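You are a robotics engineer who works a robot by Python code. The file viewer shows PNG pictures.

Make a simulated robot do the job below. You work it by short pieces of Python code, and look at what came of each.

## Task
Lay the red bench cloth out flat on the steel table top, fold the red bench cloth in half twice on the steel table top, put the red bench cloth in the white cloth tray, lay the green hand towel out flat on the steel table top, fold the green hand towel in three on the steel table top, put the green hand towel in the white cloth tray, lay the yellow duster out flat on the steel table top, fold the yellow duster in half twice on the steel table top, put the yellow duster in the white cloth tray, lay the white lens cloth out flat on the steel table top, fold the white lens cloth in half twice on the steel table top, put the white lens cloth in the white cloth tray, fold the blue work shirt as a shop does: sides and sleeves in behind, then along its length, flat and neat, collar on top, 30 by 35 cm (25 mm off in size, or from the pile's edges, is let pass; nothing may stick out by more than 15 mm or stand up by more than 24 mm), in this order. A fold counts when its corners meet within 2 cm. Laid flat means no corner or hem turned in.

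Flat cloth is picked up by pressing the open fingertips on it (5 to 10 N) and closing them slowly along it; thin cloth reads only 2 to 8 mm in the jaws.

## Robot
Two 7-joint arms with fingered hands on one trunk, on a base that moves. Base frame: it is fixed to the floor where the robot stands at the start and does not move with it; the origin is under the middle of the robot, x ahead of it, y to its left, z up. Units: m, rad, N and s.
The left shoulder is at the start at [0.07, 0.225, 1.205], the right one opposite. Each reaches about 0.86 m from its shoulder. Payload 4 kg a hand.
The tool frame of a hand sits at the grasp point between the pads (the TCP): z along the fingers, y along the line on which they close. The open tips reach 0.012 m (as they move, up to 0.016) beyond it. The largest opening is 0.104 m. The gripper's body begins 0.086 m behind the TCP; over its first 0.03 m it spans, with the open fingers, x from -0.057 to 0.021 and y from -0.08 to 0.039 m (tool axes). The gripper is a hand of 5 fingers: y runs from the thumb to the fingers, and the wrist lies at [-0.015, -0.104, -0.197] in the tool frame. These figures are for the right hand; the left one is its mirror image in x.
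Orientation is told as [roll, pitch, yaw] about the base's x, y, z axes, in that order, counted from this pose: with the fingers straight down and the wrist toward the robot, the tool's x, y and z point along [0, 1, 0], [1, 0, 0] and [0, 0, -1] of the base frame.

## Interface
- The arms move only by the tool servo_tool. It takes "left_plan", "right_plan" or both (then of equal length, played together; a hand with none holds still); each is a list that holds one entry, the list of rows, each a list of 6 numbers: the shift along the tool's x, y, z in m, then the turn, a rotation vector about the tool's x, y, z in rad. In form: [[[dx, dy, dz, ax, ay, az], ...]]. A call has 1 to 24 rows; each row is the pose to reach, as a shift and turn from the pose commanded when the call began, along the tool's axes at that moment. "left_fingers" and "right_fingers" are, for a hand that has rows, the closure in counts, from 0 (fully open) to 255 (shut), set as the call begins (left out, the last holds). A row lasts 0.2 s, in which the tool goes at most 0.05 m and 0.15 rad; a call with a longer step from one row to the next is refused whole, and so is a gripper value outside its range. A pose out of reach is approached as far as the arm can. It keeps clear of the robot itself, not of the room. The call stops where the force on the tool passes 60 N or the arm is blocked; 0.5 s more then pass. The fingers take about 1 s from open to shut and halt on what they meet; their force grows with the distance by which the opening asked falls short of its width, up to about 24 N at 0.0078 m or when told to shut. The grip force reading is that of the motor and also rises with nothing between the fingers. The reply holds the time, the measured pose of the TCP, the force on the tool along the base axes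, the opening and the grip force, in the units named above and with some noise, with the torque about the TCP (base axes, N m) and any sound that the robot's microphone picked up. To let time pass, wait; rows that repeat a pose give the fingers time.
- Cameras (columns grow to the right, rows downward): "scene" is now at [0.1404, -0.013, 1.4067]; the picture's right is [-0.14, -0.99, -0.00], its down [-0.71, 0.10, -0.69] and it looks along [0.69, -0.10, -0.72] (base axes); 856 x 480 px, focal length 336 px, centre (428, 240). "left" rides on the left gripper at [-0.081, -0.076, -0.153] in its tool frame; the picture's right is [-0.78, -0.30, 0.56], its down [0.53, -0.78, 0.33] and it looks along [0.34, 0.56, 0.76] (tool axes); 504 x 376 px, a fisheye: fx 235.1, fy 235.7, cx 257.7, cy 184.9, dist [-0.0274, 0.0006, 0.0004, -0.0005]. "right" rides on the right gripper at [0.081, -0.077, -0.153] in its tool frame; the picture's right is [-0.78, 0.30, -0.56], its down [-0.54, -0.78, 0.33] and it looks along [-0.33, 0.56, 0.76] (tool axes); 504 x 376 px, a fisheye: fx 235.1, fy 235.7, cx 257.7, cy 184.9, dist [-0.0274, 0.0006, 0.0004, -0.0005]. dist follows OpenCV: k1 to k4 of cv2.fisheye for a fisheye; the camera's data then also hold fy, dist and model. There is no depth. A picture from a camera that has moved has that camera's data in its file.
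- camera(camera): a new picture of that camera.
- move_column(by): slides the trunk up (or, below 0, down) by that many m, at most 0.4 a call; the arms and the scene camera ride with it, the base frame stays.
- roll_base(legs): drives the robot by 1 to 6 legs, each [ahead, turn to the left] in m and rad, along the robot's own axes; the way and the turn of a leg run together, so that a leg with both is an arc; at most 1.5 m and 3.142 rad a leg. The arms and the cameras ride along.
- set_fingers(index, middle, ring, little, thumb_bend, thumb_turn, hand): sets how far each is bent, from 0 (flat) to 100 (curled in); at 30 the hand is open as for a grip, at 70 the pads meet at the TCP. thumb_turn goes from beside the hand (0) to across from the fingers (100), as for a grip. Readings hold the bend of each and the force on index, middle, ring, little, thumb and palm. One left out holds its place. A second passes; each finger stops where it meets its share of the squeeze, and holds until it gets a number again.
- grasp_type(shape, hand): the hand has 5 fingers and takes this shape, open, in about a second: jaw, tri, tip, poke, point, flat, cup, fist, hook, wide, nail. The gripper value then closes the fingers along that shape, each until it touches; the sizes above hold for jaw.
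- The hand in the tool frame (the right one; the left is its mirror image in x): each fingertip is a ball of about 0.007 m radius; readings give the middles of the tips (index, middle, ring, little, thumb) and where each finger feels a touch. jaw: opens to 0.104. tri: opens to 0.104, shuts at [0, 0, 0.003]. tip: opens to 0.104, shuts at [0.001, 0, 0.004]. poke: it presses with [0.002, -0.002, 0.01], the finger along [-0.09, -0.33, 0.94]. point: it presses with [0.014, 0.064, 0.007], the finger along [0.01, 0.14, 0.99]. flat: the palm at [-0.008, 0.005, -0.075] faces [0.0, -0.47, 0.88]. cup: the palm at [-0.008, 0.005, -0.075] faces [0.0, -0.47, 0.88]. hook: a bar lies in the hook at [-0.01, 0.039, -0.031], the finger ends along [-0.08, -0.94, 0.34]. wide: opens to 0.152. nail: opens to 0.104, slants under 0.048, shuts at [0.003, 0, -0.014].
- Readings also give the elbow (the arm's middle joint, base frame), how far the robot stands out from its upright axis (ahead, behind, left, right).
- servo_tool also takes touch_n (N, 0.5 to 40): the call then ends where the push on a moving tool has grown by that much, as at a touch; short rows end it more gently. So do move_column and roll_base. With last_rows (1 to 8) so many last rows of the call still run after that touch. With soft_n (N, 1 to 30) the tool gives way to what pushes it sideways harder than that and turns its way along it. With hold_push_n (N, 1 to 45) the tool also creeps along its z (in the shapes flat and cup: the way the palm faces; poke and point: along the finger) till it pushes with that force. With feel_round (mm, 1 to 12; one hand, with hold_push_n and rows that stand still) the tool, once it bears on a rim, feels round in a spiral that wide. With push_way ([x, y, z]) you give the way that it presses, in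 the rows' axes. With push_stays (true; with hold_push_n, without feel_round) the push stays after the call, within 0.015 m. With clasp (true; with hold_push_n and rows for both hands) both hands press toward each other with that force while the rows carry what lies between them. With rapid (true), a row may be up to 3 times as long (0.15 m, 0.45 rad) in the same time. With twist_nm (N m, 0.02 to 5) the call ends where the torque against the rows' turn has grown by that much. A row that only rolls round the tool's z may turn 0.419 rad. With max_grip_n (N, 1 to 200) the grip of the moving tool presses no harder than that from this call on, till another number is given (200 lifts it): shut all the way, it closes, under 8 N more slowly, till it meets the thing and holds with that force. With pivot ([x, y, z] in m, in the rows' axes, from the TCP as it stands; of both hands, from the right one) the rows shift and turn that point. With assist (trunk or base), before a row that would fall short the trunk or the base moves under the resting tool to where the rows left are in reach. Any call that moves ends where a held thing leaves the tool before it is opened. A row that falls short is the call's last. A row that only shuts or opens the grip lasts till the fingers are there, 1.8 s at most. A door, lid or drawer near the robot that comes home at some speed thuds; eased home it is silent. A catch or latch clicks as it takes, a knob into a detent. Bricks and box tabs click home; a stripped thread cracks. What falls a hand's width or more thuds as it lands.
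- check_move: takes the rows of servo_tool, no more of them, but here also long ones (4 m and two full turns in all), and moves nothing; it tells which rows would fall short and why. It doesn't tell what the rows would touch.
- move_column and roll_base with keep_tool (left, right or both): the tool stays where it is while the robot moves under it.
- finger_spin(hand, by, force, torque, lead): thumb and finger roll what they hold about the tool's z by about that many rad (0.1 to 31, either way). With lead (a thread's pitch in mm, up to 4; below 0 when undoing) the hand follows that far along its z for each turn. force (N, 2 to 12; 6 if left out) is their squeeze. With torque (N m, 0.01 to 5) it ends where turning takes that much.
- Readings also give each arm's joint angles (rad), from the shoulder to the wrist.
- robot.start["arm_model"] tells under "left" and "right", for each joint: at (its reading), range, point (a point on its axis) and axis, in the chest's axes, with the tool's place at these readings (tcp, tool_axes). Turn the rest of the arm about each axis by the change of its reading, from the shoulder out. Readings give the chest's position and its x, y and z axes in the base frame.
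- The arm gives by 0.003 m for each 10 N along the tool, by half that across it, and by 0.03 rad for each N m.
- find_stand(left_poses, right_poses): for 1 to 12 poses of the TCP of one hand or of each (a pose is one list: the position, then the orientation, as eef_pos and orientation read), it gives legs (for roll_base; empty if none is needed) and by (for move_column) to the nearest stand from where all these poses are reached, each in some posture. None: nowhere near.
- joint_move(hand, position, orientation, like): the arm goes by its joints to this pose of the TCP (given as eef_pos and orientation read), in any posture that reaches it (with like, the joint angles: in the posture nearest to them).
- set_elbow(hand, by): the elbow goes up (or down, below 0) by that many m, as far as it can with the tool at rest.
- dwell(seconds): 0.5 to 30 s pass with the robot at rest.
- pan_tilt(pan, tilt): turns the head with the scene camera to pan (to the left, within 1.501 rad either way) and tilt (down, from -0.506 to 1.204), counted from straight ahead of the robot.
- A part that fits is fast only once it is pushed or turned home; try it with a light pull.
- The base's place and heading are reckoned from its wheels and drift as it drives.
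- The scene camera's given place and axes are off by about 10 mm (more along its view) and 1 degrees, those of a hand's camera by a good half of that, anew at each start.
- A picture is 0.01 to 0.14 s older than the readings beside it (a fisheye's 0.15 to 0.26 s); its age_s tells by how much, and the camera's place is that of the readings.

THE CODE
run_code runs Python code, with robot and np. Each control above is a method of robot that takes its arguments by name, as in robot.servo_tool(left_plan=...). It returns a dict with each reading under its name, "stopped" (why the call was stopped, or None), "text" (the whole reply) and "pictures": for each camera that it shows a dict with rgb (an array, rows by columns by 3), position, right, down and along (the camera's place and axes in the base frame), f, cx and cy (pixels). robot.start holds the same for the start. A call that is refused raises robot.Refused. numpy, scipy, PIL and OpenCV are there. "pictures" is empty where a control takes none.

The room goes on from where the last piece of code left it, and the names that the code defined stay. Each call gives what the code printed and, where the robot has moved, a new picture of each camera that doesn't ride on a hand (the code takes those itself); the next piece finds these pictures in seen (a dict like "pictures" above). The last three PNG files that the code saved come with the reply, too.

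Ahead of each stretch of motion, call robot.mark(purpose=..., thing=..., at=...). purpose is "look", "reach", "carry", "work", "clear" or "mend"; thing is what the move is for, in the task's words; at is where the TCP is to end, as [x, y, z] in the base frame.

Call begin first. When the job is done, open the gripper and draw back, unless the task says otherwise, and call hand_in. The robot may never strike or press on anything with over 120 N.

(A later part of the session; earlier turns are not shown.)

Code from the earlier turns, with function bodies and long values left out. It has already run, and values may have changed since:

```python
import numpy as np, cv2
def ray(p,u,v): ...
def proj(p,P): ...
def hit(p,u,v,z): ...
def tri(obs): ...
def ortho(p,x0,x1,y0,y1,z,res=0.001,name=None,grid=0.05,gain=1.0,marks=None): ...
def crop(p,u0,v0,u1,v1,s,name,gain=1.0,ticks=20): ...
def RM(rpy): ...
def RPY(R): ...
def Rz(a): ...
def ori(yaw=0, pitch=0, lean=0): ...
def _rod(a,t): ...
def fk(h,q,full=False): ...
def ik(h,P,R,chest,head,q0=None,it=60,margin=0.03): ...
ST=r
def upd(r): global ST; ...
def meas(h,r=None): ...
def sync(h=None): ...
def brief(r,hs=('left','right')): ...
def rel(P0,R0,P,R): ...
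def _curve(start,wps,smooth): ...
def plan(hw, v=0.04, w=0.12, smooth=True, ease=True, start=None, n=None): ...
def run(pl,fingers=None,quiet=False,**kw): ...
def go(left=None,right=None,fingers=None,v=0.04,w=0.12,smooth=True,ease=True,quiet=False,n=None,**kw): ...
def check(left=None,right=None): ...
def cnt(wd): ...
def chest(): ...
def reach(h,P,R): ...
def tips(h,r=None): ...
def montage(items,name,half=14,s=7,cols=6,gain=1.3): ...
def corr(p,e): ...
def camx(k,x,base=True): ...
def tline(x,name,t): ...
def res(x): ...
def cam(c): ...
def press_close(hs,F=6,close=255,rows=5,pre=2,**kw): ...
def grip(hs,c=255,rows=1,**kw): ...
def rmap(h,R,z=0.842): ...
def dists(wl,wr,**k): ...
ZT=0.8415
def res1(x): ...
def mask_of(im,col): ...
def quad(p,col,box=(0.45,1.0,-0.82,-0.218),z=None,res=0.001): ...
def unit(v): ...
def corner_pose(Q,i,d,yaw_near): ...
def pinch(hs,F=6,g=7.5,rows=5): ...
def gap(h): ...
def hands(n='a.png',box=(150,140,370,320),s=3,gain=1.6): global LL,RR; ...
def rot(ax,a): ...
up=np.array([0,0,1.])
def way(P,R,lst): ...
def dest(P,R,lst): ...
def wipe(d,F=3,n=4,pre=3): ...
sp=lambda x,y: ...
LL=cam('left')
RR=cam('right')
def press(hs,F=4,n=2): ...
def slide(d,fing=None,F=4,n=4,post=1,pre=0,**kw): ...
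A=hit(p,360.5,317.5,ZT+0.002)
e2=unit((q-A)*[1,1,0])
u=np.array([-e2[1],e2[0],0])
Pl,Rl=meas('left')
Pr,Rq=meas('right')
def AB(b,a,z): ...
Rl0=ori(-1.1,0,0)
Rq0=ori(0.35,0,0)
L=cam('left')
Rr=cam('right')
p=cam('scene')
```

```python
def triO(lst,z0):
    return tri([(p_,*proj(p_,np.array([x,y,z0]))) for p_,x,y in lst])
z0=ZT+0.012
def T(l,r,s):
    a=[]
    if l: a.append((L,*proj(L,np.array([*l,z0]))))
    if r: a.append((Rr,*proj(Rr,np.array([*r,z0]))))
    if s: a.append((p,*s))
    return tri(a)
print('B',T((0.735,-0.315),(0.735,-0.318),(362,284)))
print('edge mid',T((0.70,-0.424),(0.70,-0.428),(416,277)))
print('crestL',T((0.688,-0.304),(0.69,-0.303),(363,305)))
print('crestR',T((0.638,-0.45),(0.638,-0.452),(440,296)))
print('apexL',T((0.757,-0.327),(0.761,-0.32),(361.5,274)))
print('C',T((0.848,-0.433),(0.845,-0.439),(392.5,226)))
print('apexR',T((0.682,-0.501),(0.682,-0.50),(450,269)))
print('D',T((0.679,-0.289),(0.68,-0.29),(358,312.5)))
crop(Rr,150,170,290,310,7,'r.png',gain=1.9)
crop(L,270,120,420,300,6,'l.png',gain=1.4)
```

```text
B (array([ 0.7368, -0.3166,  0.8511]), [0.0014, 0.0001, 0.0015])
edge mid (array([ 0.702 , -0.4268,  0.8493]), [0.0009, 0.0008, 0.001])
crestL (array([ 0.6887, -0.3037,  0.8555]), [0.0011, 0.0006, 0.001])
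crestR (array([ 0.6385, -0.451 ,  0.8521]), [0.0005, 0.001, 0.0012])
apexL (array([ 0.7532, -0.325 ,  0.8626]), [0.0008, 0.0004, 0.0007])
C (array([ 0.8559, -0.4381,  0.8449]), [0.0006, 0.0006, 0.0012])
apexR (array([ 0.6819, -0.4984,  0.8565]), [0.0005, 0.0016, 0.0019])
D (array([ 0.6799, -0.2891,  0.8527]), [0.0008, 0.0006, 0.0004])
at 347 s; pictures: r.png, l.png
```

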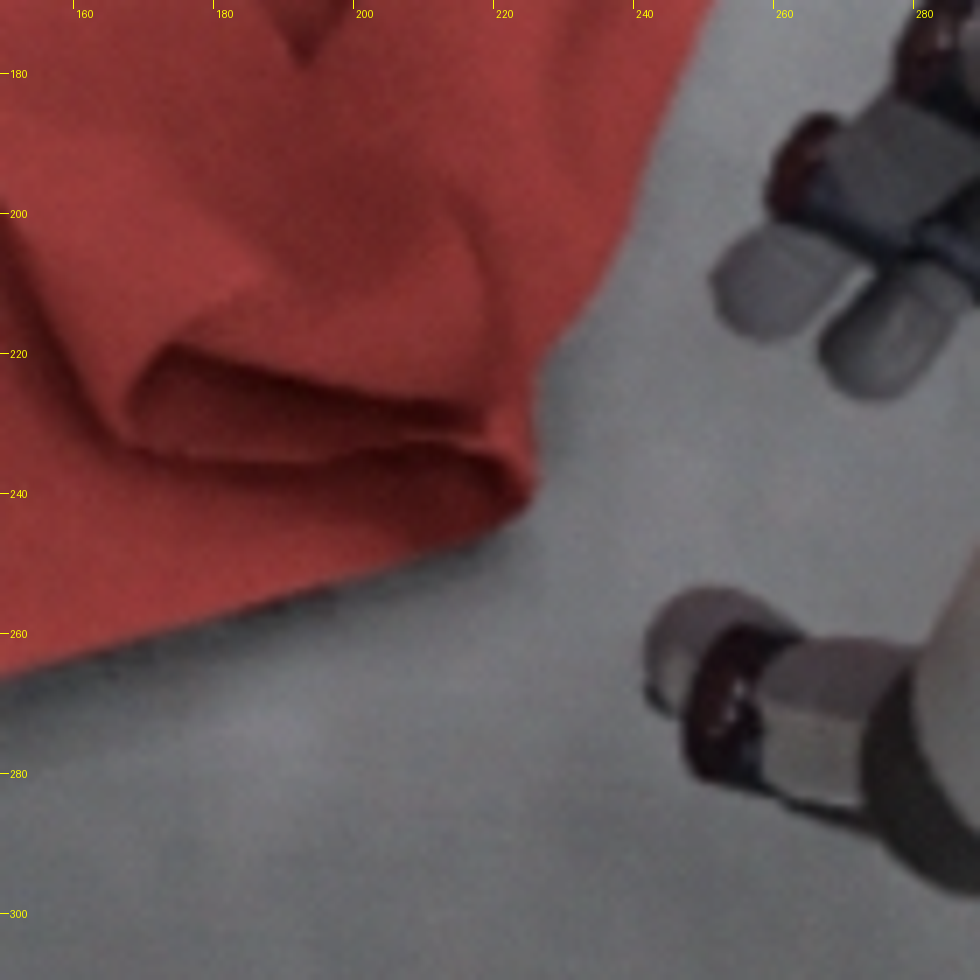

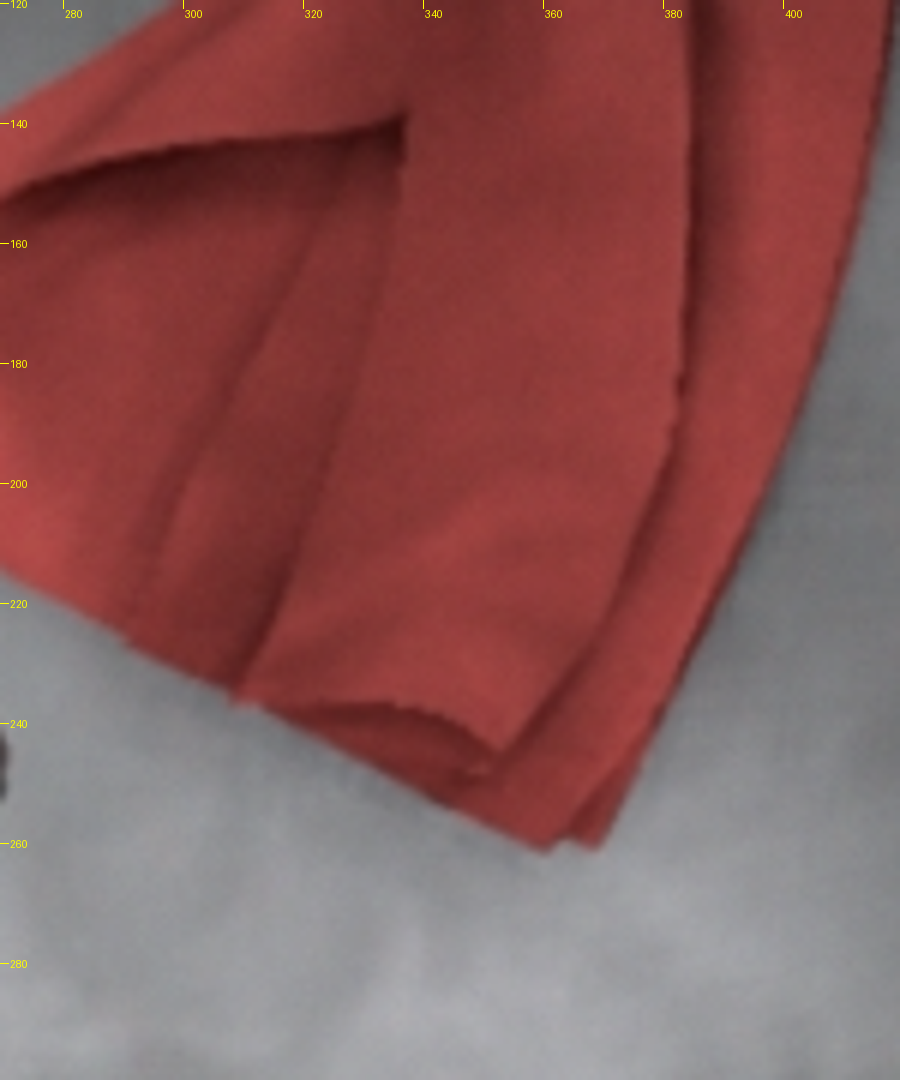

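```python
robot.mark(purpose='mend',thing='red bench cloth',at=[0.707,-0.3275,0.857])
Rl=ori(-0.47,0,0); Rq=ori(0.33,0,0)
r=go(left=[(np.array([0.712,-0.326,0.895]),Rl),(np.array([0.707,-0.3275,0.858]),Rl)],right=[(np.array([0.682,-0.462,0.895]),Rq),(np.array([0.6835,-0.459,0.858]),Rq)],fingers={'left':cnt(0.022),'right':cnt(0.028)},v=0.1)
sync(); press(['left','right'],4)
print(tips('left')[[0,1,4]],tips('right')[[0,1,4]],ST['left_ft_torque'],ST['right_ft_torque'])
hands('h.png')
```

```text
left p [0.7039, -0.3269, 0.8568] o [-0.001, -0.002, -0.474] F [0.9, 0.3, 1.7] w 0.0236 gf 0.0 ff [0.0, 0.1, 0.0, 0.1, 0.0, 0.0] el [0.6937, 0.0229, 1.141]
right p [0.6836, -0.46, 0.859] o [0.007, 0.004, 0.331] F [-0.2, -0.5, 0.7] w 0.0289 gf 0.0 ff [0.0, 0.0, 0.0, 0.0, 0.1, 0.0] el [0.3551, -0.7087, 1.0925]
t 349.2 stopped None 
press [(0.8569, 4.5, [0.0, 0.0, 0.1, 0.0, 0.0, 0.1]), (0.8554, 1.5, [0.1, 0.1, 0.1, 0.1, 0.0, 0.0])]
press [(0.8568, 3.1, [0.1, 0.0, 0.1, 0.1, 0.0, 0.0]), (0.8552, 3.1, [0.0, 0.0, 0.0, 0.0, 0.0, 0.1])]
[[ 0.7169 -0.3435  0.8541]
 [ 0.7247 -0.328   0.8534]
 [ 0.6868 -0.3189  0.8538]] [[ 0.7005 -0.4451  0.8515]
 [ 0.7068 -0.4616  0.8508]
 [ 0.6622 -0.4671  0.852 ]] [0.0, -0.07, 0.0] [0.0, -0.04, 0.02]
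at 352 s; pictures: scene, h.png
```

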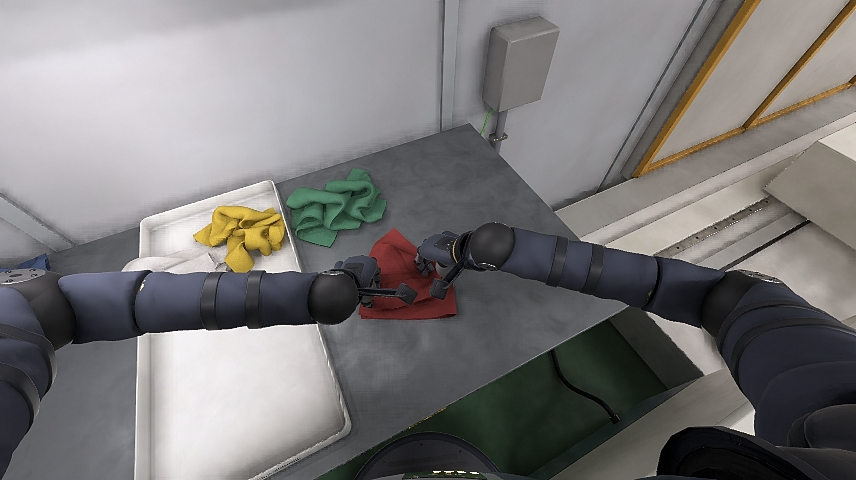

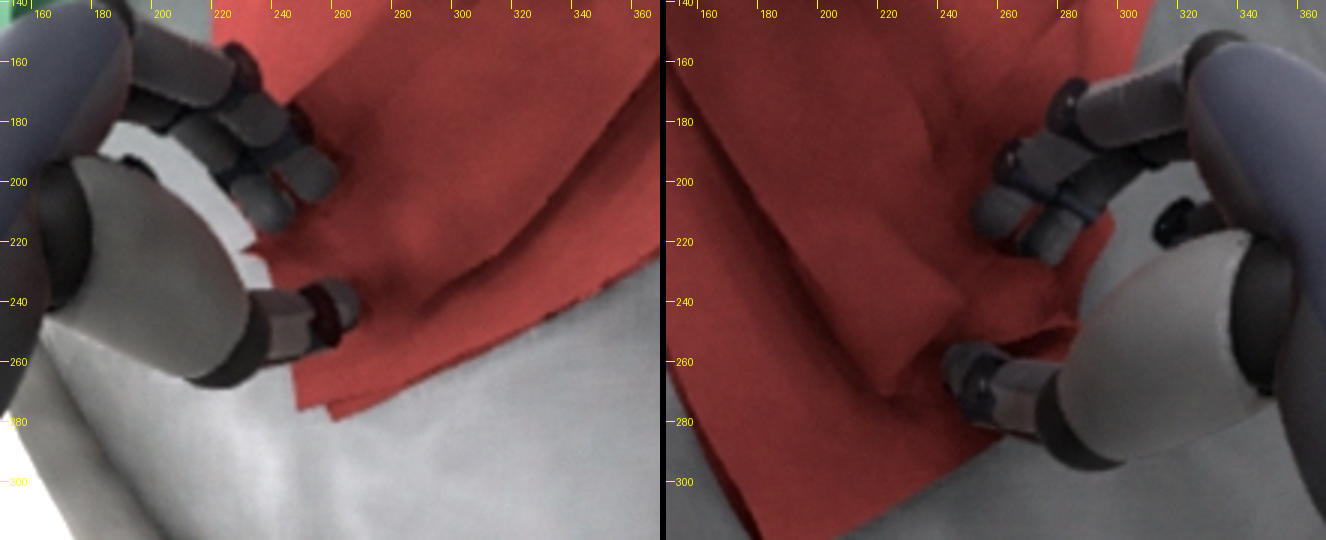

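```python
r=slide({'left':np.zeros(3),'right':np.zeros(3)},{'left':255,'right':255},F=2.5,n=5,post=2,max_grip_n=7)
print(gap('left'),gap('right'))
Pl,Rl=meas('left'); Pr,Rq=meas('right')
robot.mark(purpose='mend',thing='red bench cloth',at=list(Pl+e2*0.04+[0,0,0.05]))
r=go(left=[(Pl+e2*0.01+np.array([0,0,0.025]),Rl),(Pl+e2*0.04+np.array([0,0,0.05]),rot(up,-0.2)@Rl)],right=[(Pr+e2*0.005+np.array([0,0,0.025]),Rq),(Pr+e2*0.02+np.array([0,0,0.05]),Rq)],v=0.06)
sync(); print(gap('left'),gap('right'))
hands('h.png',box=(160,70,380,290),s=3)
p=cam('scene'); crop(p,330,200,490,340,6,'c.png',gain=1.5)
```

```text
left p [0.7046, -0.3258, 0.8573] o [0.002, -0.004, -0.474] F [-1.4, -0.6, 2.5] w 0.0 gf 7.3 ff [0.0, 0.0, 0.1, 0.1, 0.1, 0.0] el [0.6953, 0.0232, 1.1413]
right p [0.6827, -0.4599, 0.8564] o [0.008, 0.001, 0.33] F [0.0, 1.0, 3.4] w 0.0 gf 7.0 ff [0.1, 0.0, 0.0, 0.1, 0.0, 0.0] el [0.3561, -0.7055, 1.0917]
t 353.5 stopped None 
[0.0096, 0.0153] [0.0182, 0.0167]
left p [0.7429, -0.3428, 0.9051] o [0.006, -0.005, -0.673] F [-0.2, -0.2, -0.1] w 0.0 gf 6.8 ff [0.0, 0.1, 0.0, 0.0, 0.0, 0.0] el [0.7105, 0.0283, 1.1792]
right p [0.7015, -0.469, 0.9049] o [0.008, 0.003, 0.33] F [-0.5, 1.2, 0.0] w 0.0 gf 7.0 ff [0.0, 0.0, 0.0, 0.0, 0.0, 0.0] el [0.3687, -0.7155, 1.1115]
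t 355.0 stopped None 
[0.0083, 0.0152] [0.0172, 0.016]
at 355 s; pictures: scene, h.png, c.png
```

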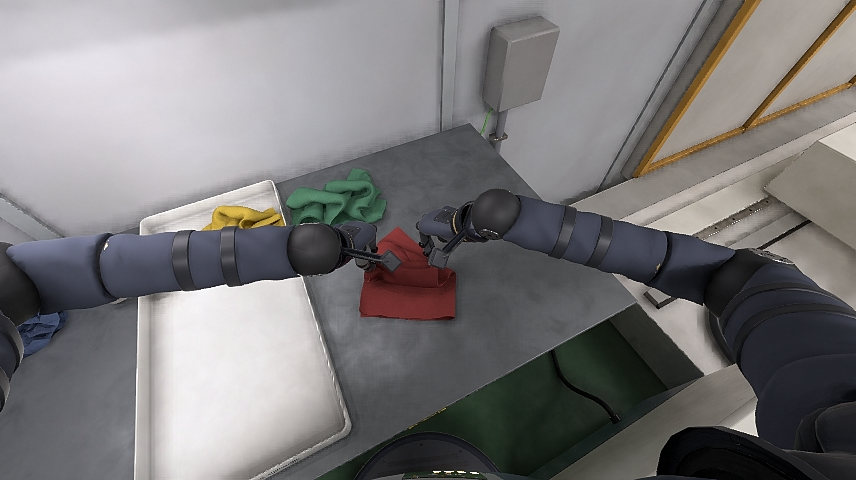

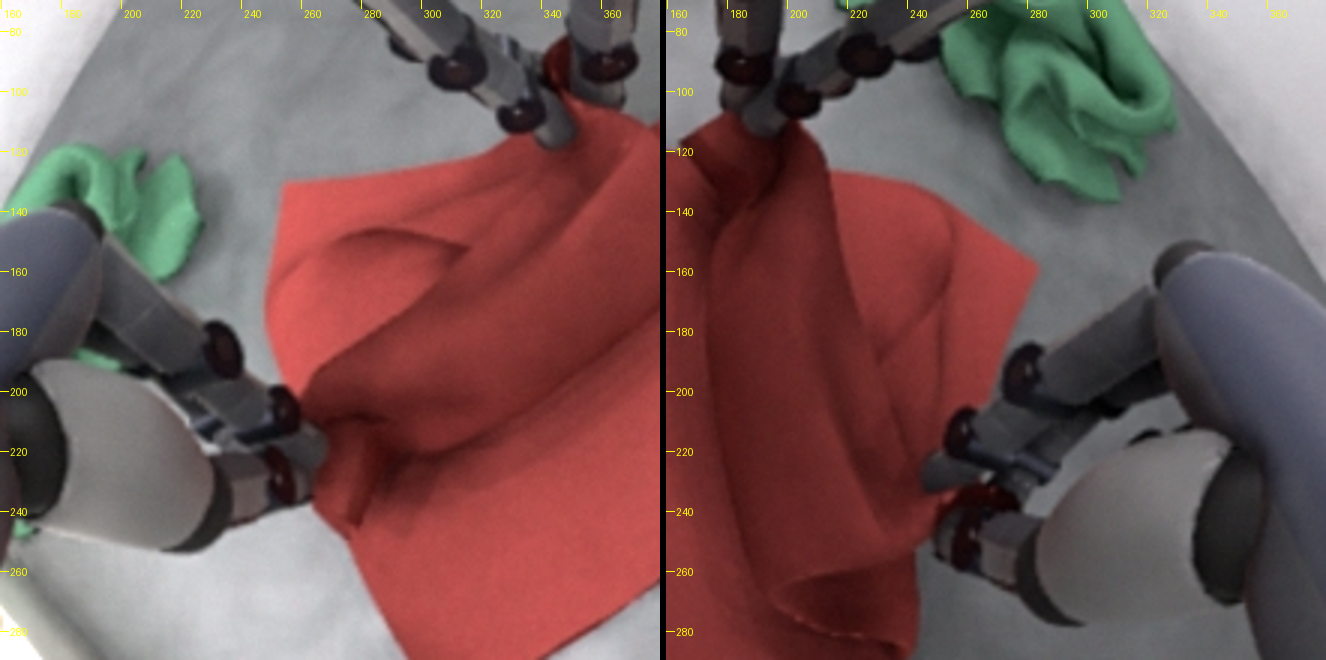

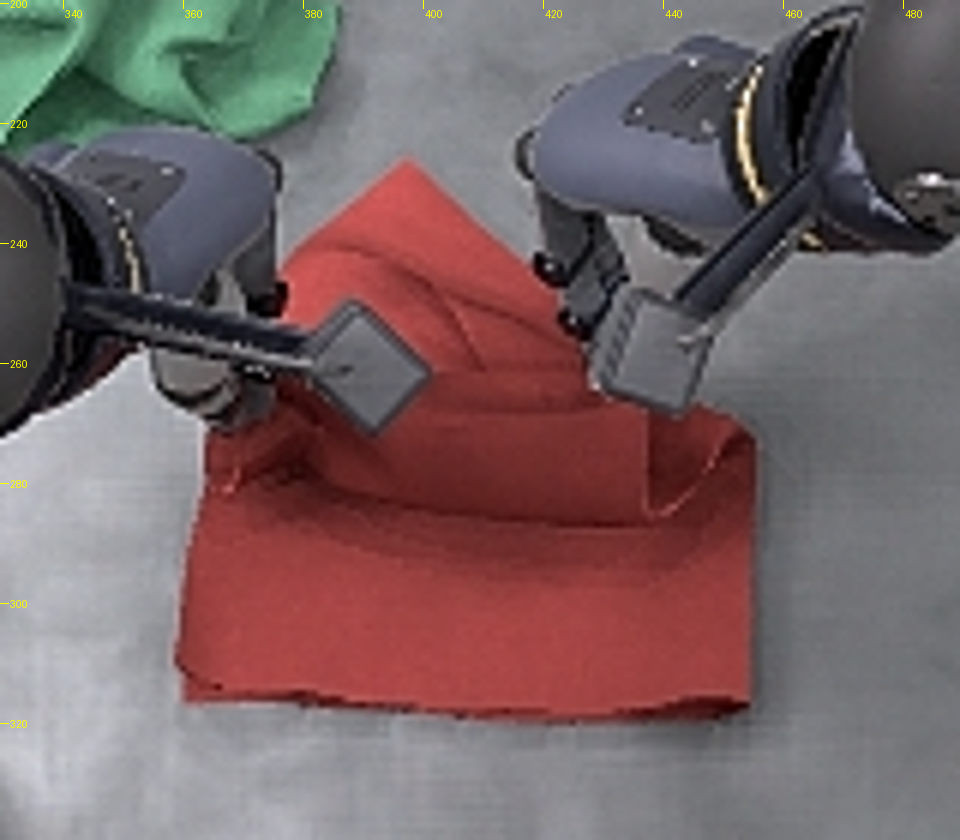

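```python
Pl,Rl=meas('left'); Pr,Rq=meas('right')
print([((P-A)@e2,(P-A)@u) for P in (Pl,Pr)])
robot.mark(purpose='mend',thing='red bench cloth',at=list(AB(0.195,-0.018,0.895)))
r=go(left=[(AB(0.125,-0.018,0.925),Rl),(AB(0.165,-0.018,0.918),ori(-0.75,0,0)),(AB(0.197,-0.018,0.892),ori(-0.75,0,0))],right=[(AB(0.115,-0.16,0.925),Rq),(AB(0.16,-0.163,0.918),Rq),(AB(0.193,-0.165,0.892),Rq)],v=0.07)
sync(); print(gap('left'),gap('right'))
hands('h.png',box=(160,70,380,290),s=3)
p=cam('scene'); crop(p,330,200,490,340,6,'c.png',gain=1.5)
```

```text
[(np.float64(0.08647754821404226), np.float64(-0.019339626823449453)), (np.float64(0.10043640696848535), np.float64(-0.15142123138015334))]
left p [0.845, -0.3887, 0.8915] o [-0.002, -0.004, -0.749] F [-0.7, -1.2, 0.6] w 0.0 gf 7.1 ff [0.0, 0.1, 0.0, 0.0, 0.0, 0.0] el [0.7229, -0.0191, 1.1937]
right p [0.7798, -0.5187, 0.8898] o [0.008, 0.003, 0.33] F [0.3, 0.4, -0.7] w 0.0 gf 7.3 ff [0.0, 0.1, 0.0, 0.0, 0.0, 0.0] el [0.4107, -0.7008, 1.1168]
t 356.6 stopped None 
[0.0083, 0.0152] [0.0172, 0.016]
at 357 s; pictures: scene, h.png, c.png
```

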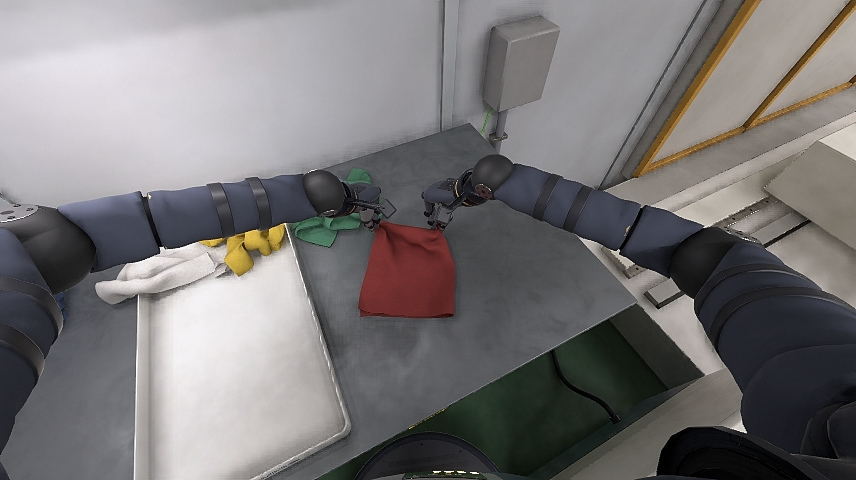

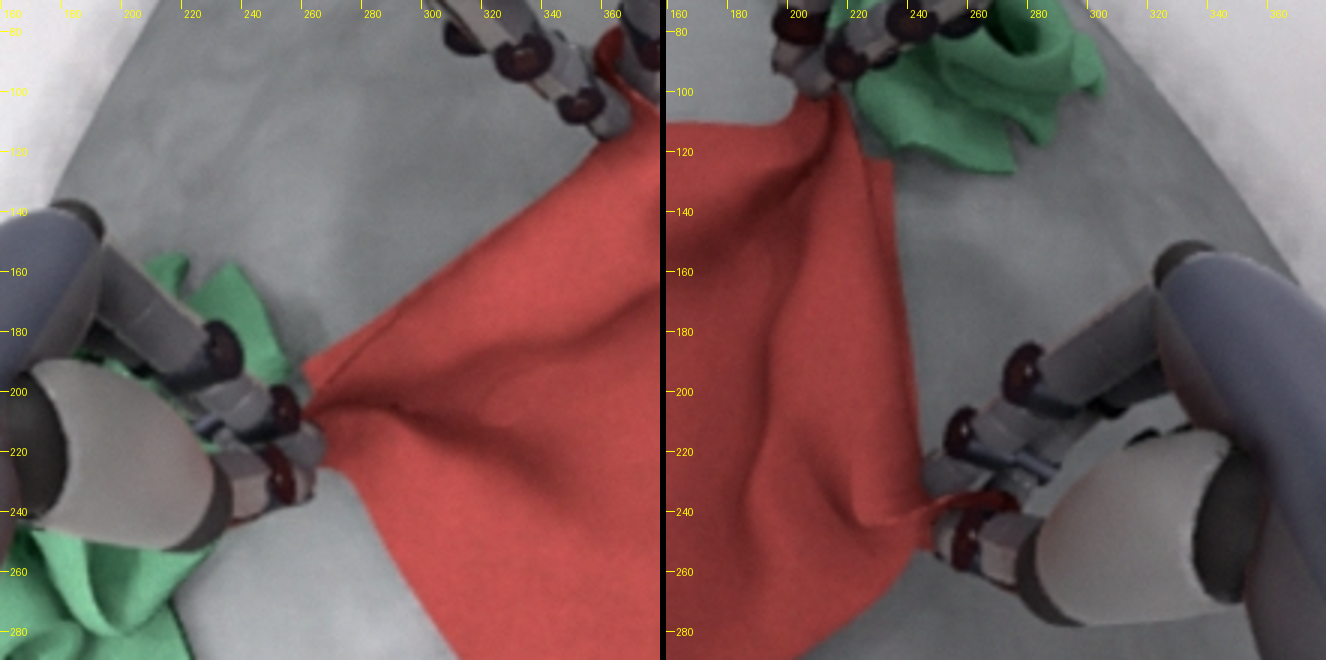

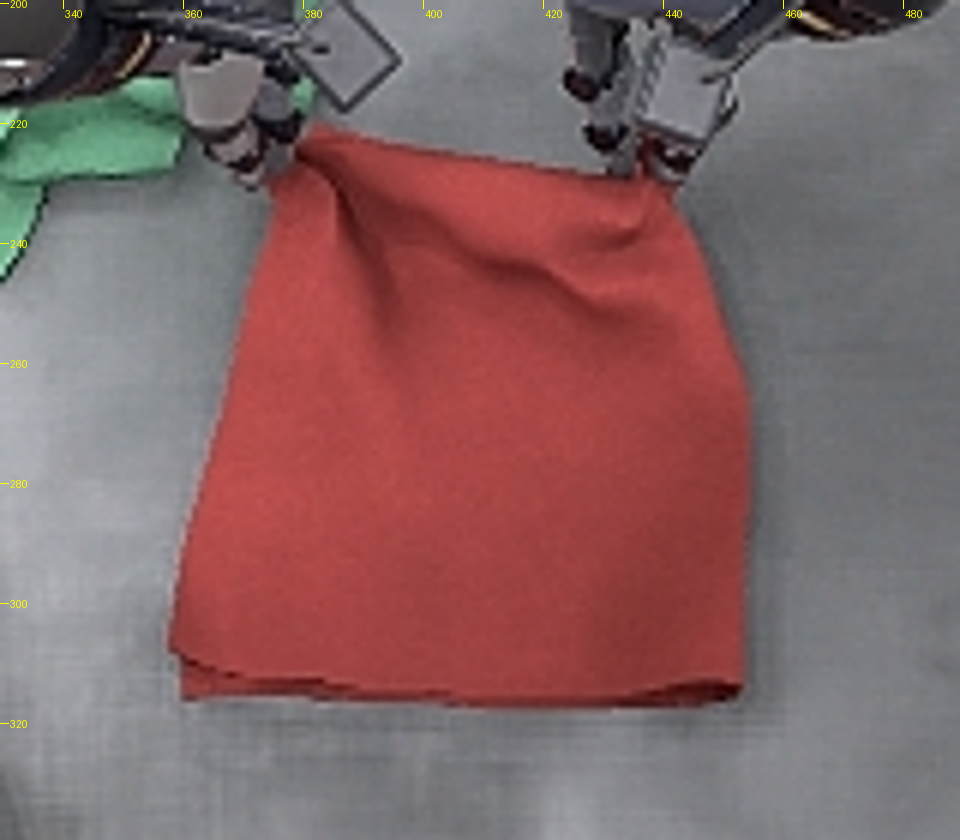

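```python
L=LL; Rr=RR
print('C',tri([(L,260.5,190),(Rr,235,125),(p,381,220.5)]))
A=hit(p,360,316,ZT+0.002); print('A',A,'D',hit(p,358,307.5,ZT+0.011),'S0',hit(p,453.5,314,ZT+0.01))
print(tips('left')[[0,1,4]],tips('right')[[0,1,4]])
crop(Rr,170,60,270,160,9,'r.png',gain=1.8)
crop(L,210,170,310,270,9,'l.png',gain=1.4)
```

```text
C (array([ 0.893 , -0.4228,  0.8347]), [0.0022, 0.0008, 0.0016])
A [ 0.6762 -0.29    0.8435] D [ 0.6907 -0.2927  0.8525] S0 [ 0.5931 -0.4558  0.8515]
[[ 0.8379 -0.3924  0.8885]
 [ 0.8545 -0.3853  0.8865]
 [ 0.8393 -0.3844  0.887 ]] [[ 0.7806 -0.5092  0.8856]
 [ 0.787  -0.5268  0.886 ]
 [ 0.7713 -0.5236  0.8855]]
at 357 s; pictures: r.png, l.png
```

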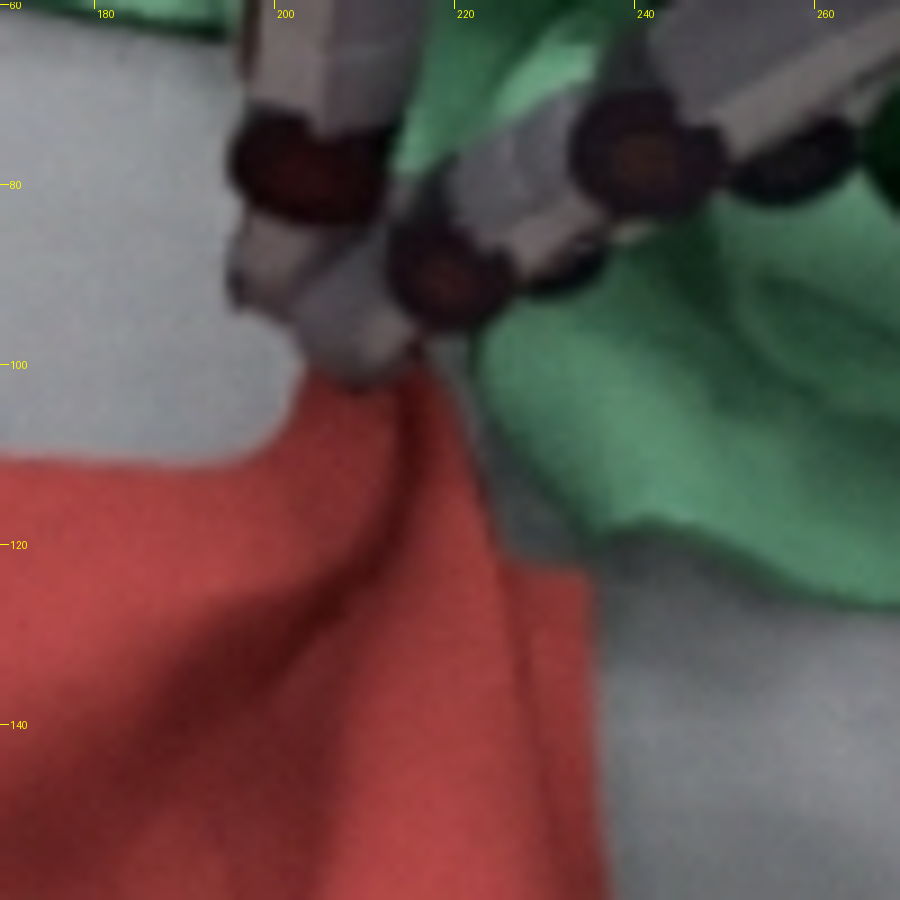

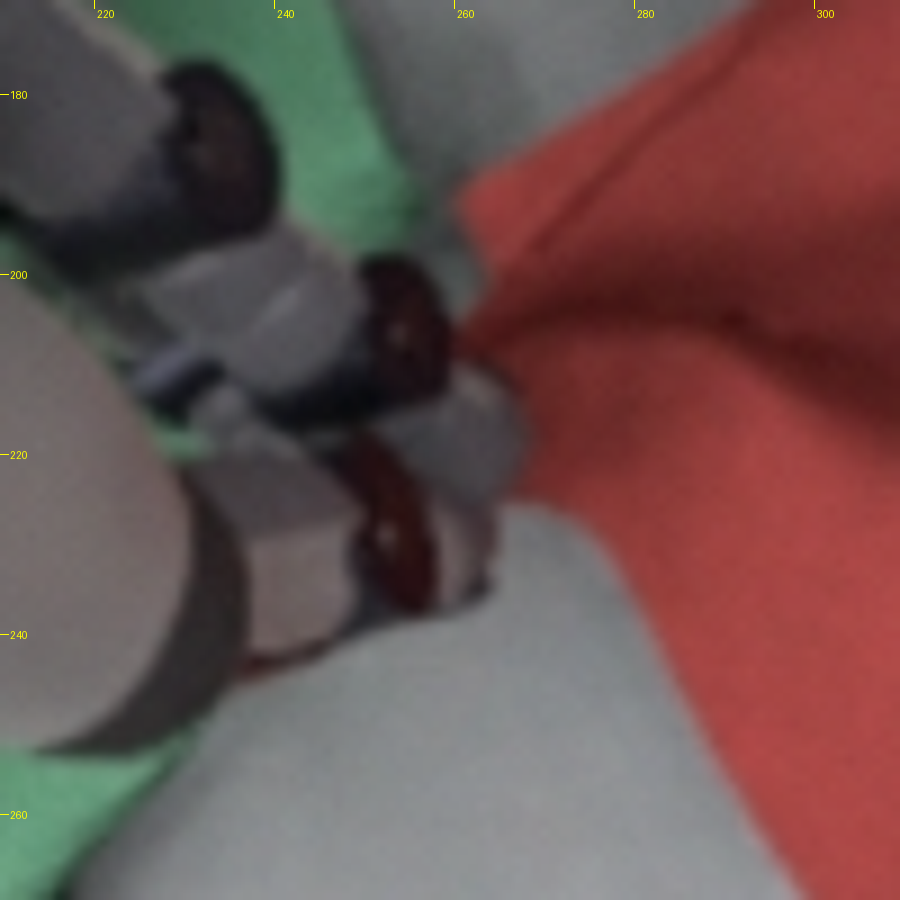

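```python
C=hit(Rr,235,125,ZT+0.002); print(C,hit(L,260.5,190,ZT+0.002))
Pl,Rl=meas('left'); Pr,Rq=meas('right')
robot.mark(purpose='mend',thing='red bench cloth',at=[0.853,-0.420,0.855])
r=go(left=[(np.array([0.851,-0.41,0.872]),Rl),(np.array([0.853,-0.420,0.8555]),Rl)],right=[(np.array([0.782,-0.521,0.872]),Rq),(np.array([0.784,-0.524,0.8555]),Rq)],v=0.05)
sync(); press(['left','right'],4)
hands('h0.png')
r=slide({'left':np.array([0.008,-0.005,0]),'right':np.array([0.008,-0.022,0])},{'left':cnt(0.022),'right':cnt(0.042)},F=4,n=3,post=1)
hands('h.png')
p=cam('scene'); crop(p,330,190,490,330,6,'c.png',gain=1.5)
```

```text
[ 0.8834 -0.4241  0.8435] [ 0.8869 -0.4237  0.8435]
left p [0.8538, -0.4168, 0.8594] o [-0.005, -0.002, -0.747] F [0.2, -0.7, 0.6] w 0.0 gf 6.7 ff [0.0, 0.1, 0.1, 0.0, 0.0, 0.0] el [0.7138, -0.0541, 1.1734]
right p [0.7842, -0.5227, 0.8564] o [0.008, 0.001, 0.33] F [0.5, 0.0, 1.9] w 0.0 gf 7.1 ff [0.0, 0.1, 0.1, 0.1, 0.1, 0.1] el [0.4112, -0.6876, 1.1078]
t 357.9 stopped None 
press [(0.8555, 3.1, [0.0, 0.0, 0.0, 0.0, 0.0, 0.1]), (0.8553, 3.2, [0.0, 0.0, 0.1, 0.1, 0.1, 0.0])]
left p [0.8614, -0.4213, 0.8544] o [-0.005, -0.002, -0.749] F [0.0, -0.3, 0.2] w 0.0276 gf 7.0 ff [0.0, 0.1, 0.0, 0.0, 0.1, 0.1] el [0.7147, -0.0647, 1.1704]
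right p [0.7933, -0.5459, 0.854] o [0.008, 0.001, 0.33] F [-0.3, 0.5, -0.4] w 0.0426 gf 0.0 ff [0.1, 0.0, 0.0, 0.0, 0.0, 0.0] el [0.4113, -0.6891, 1.1126]
t 360.2 stopped None
at 360 s; pictures: scene, h0.png, h.png, c.png
```

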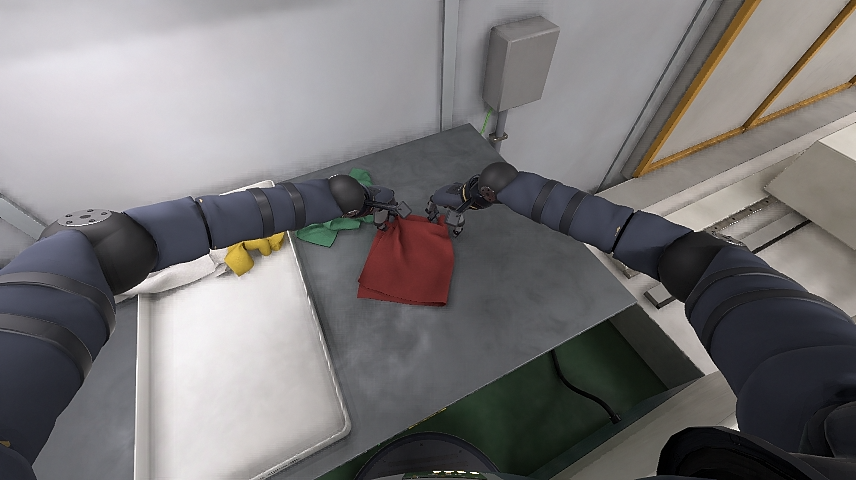

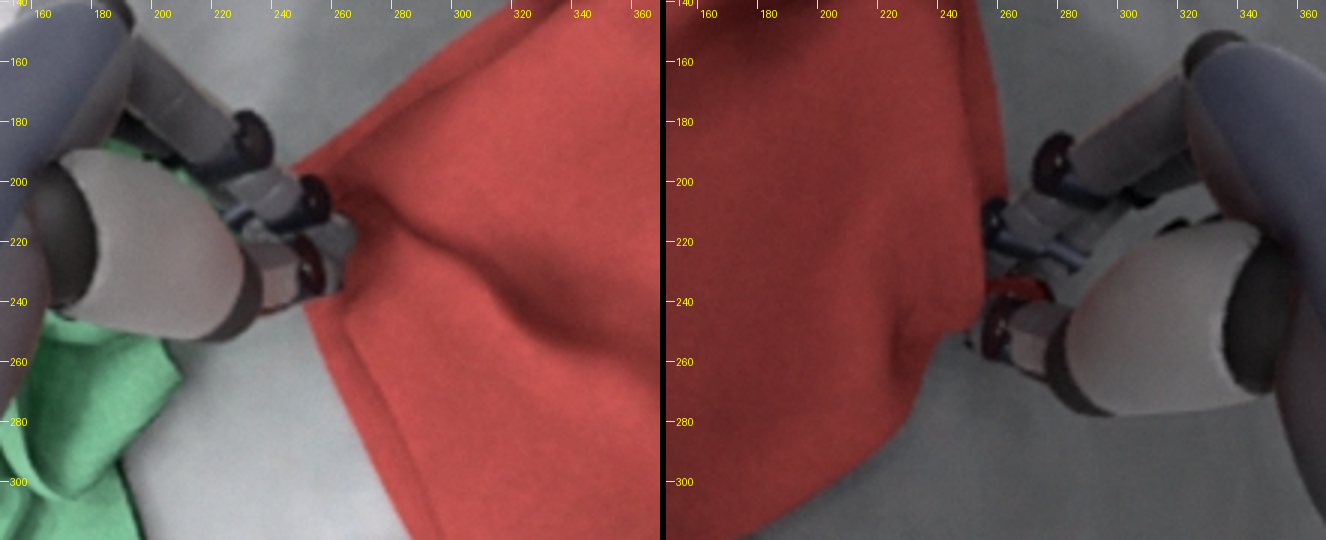

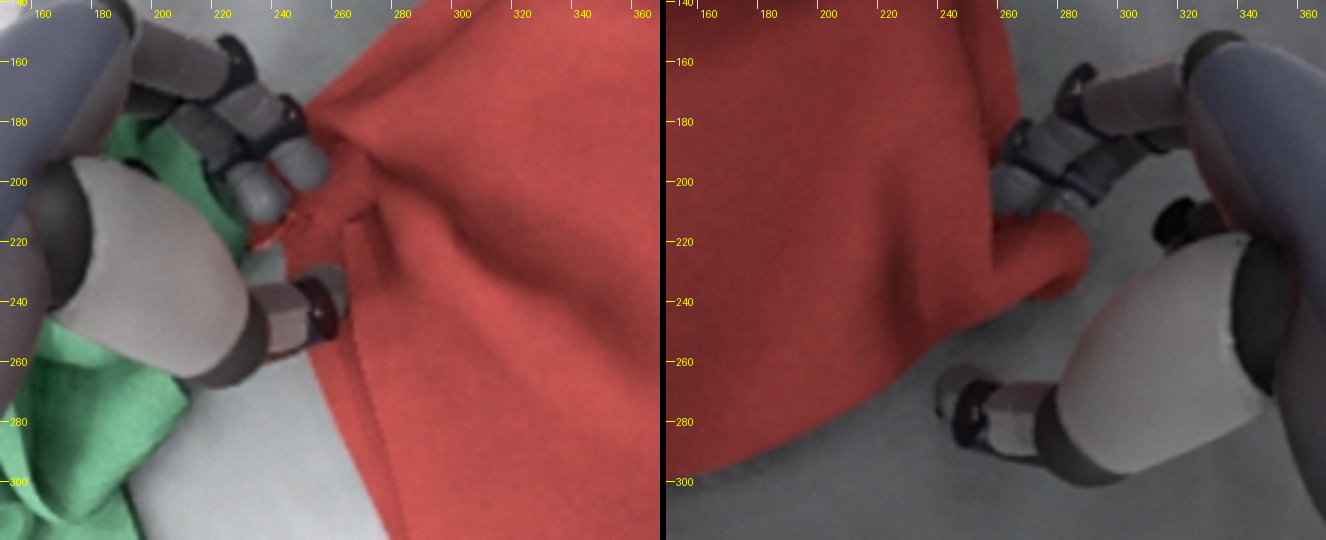

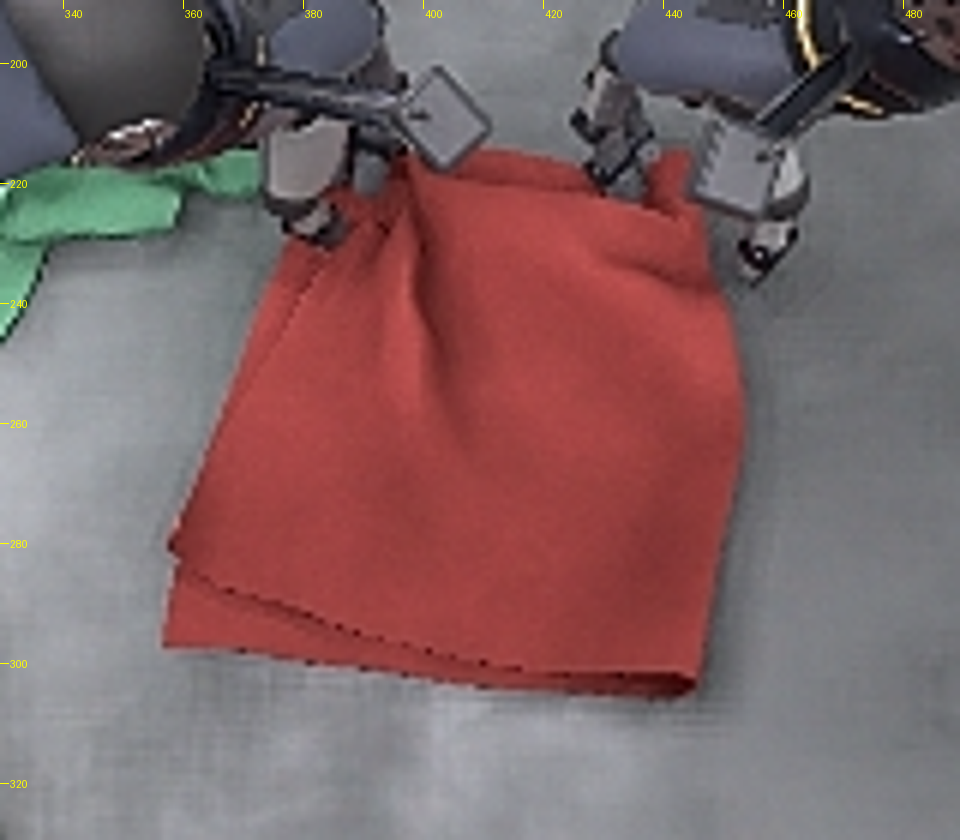

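```python
Pl,Rl=meas('left'); Pr,Rq=meas('right')
robot.mark(purpose='mend',thing='red bench cloth',at=[0.77,-0.31,0.93])
r=go(left=[(Pl+np.array([0,0,0.03]),Rl),(Pl+np.array([-0.02,0.03,0.065]),ori(-0.9,0,0)),(np.array([0.78,-0.31,0.93]),ori(-1.15,0,0))],
     right=[(Pr+np.array([0.008,0,0.03]),Rq),(Pr+np.array([-0.01,-0.01,0.065]),Rq),(np.array([0.72,-0.56,0.93]),ori(0.35,0,0))],v=0.1)
sync()
L=cam('left'); Rr=cam('right'); p=cam('scene')
ortho(L,0.60,0.93,-0.60,-0.27,ZT+0.005,res=0.00033,name='l.png',grid=0.02,gain=1.3)
ortho(Rr,0.60,0.93,-0.60,-0.27,ZT+0.005,res=0.00033,name='r.png',grid=0.02,gain=1.6)
crop(p,345,195,475,315,8,'c.png',gain=1.5)
```

```text
left p [0.7804, -0.3082, 0.9309] o [0.003, -0.004, -1.15] F [0.0, 0.4, -0.9] w 0.0227 gf 0.2 ff [0.0, 0.0, 0.0, 0.0, 0.0, 0.1] el [0.704, 0.082, 1.2319]
right p [0.7189, -0.559, 0.932] o [-0.002, 0.003, 0.344] F [-0.8, 0.5, -0.9] w 0.0423 gf 0.1 ff [0.0, 0.1, 0.0, 0.0, 0.1, 0.1] el [0.3486, -0.7456, 1.145]
t 362.9 stopped None
at 363 s; pictures: scene, l.png, r.png, c.png
```

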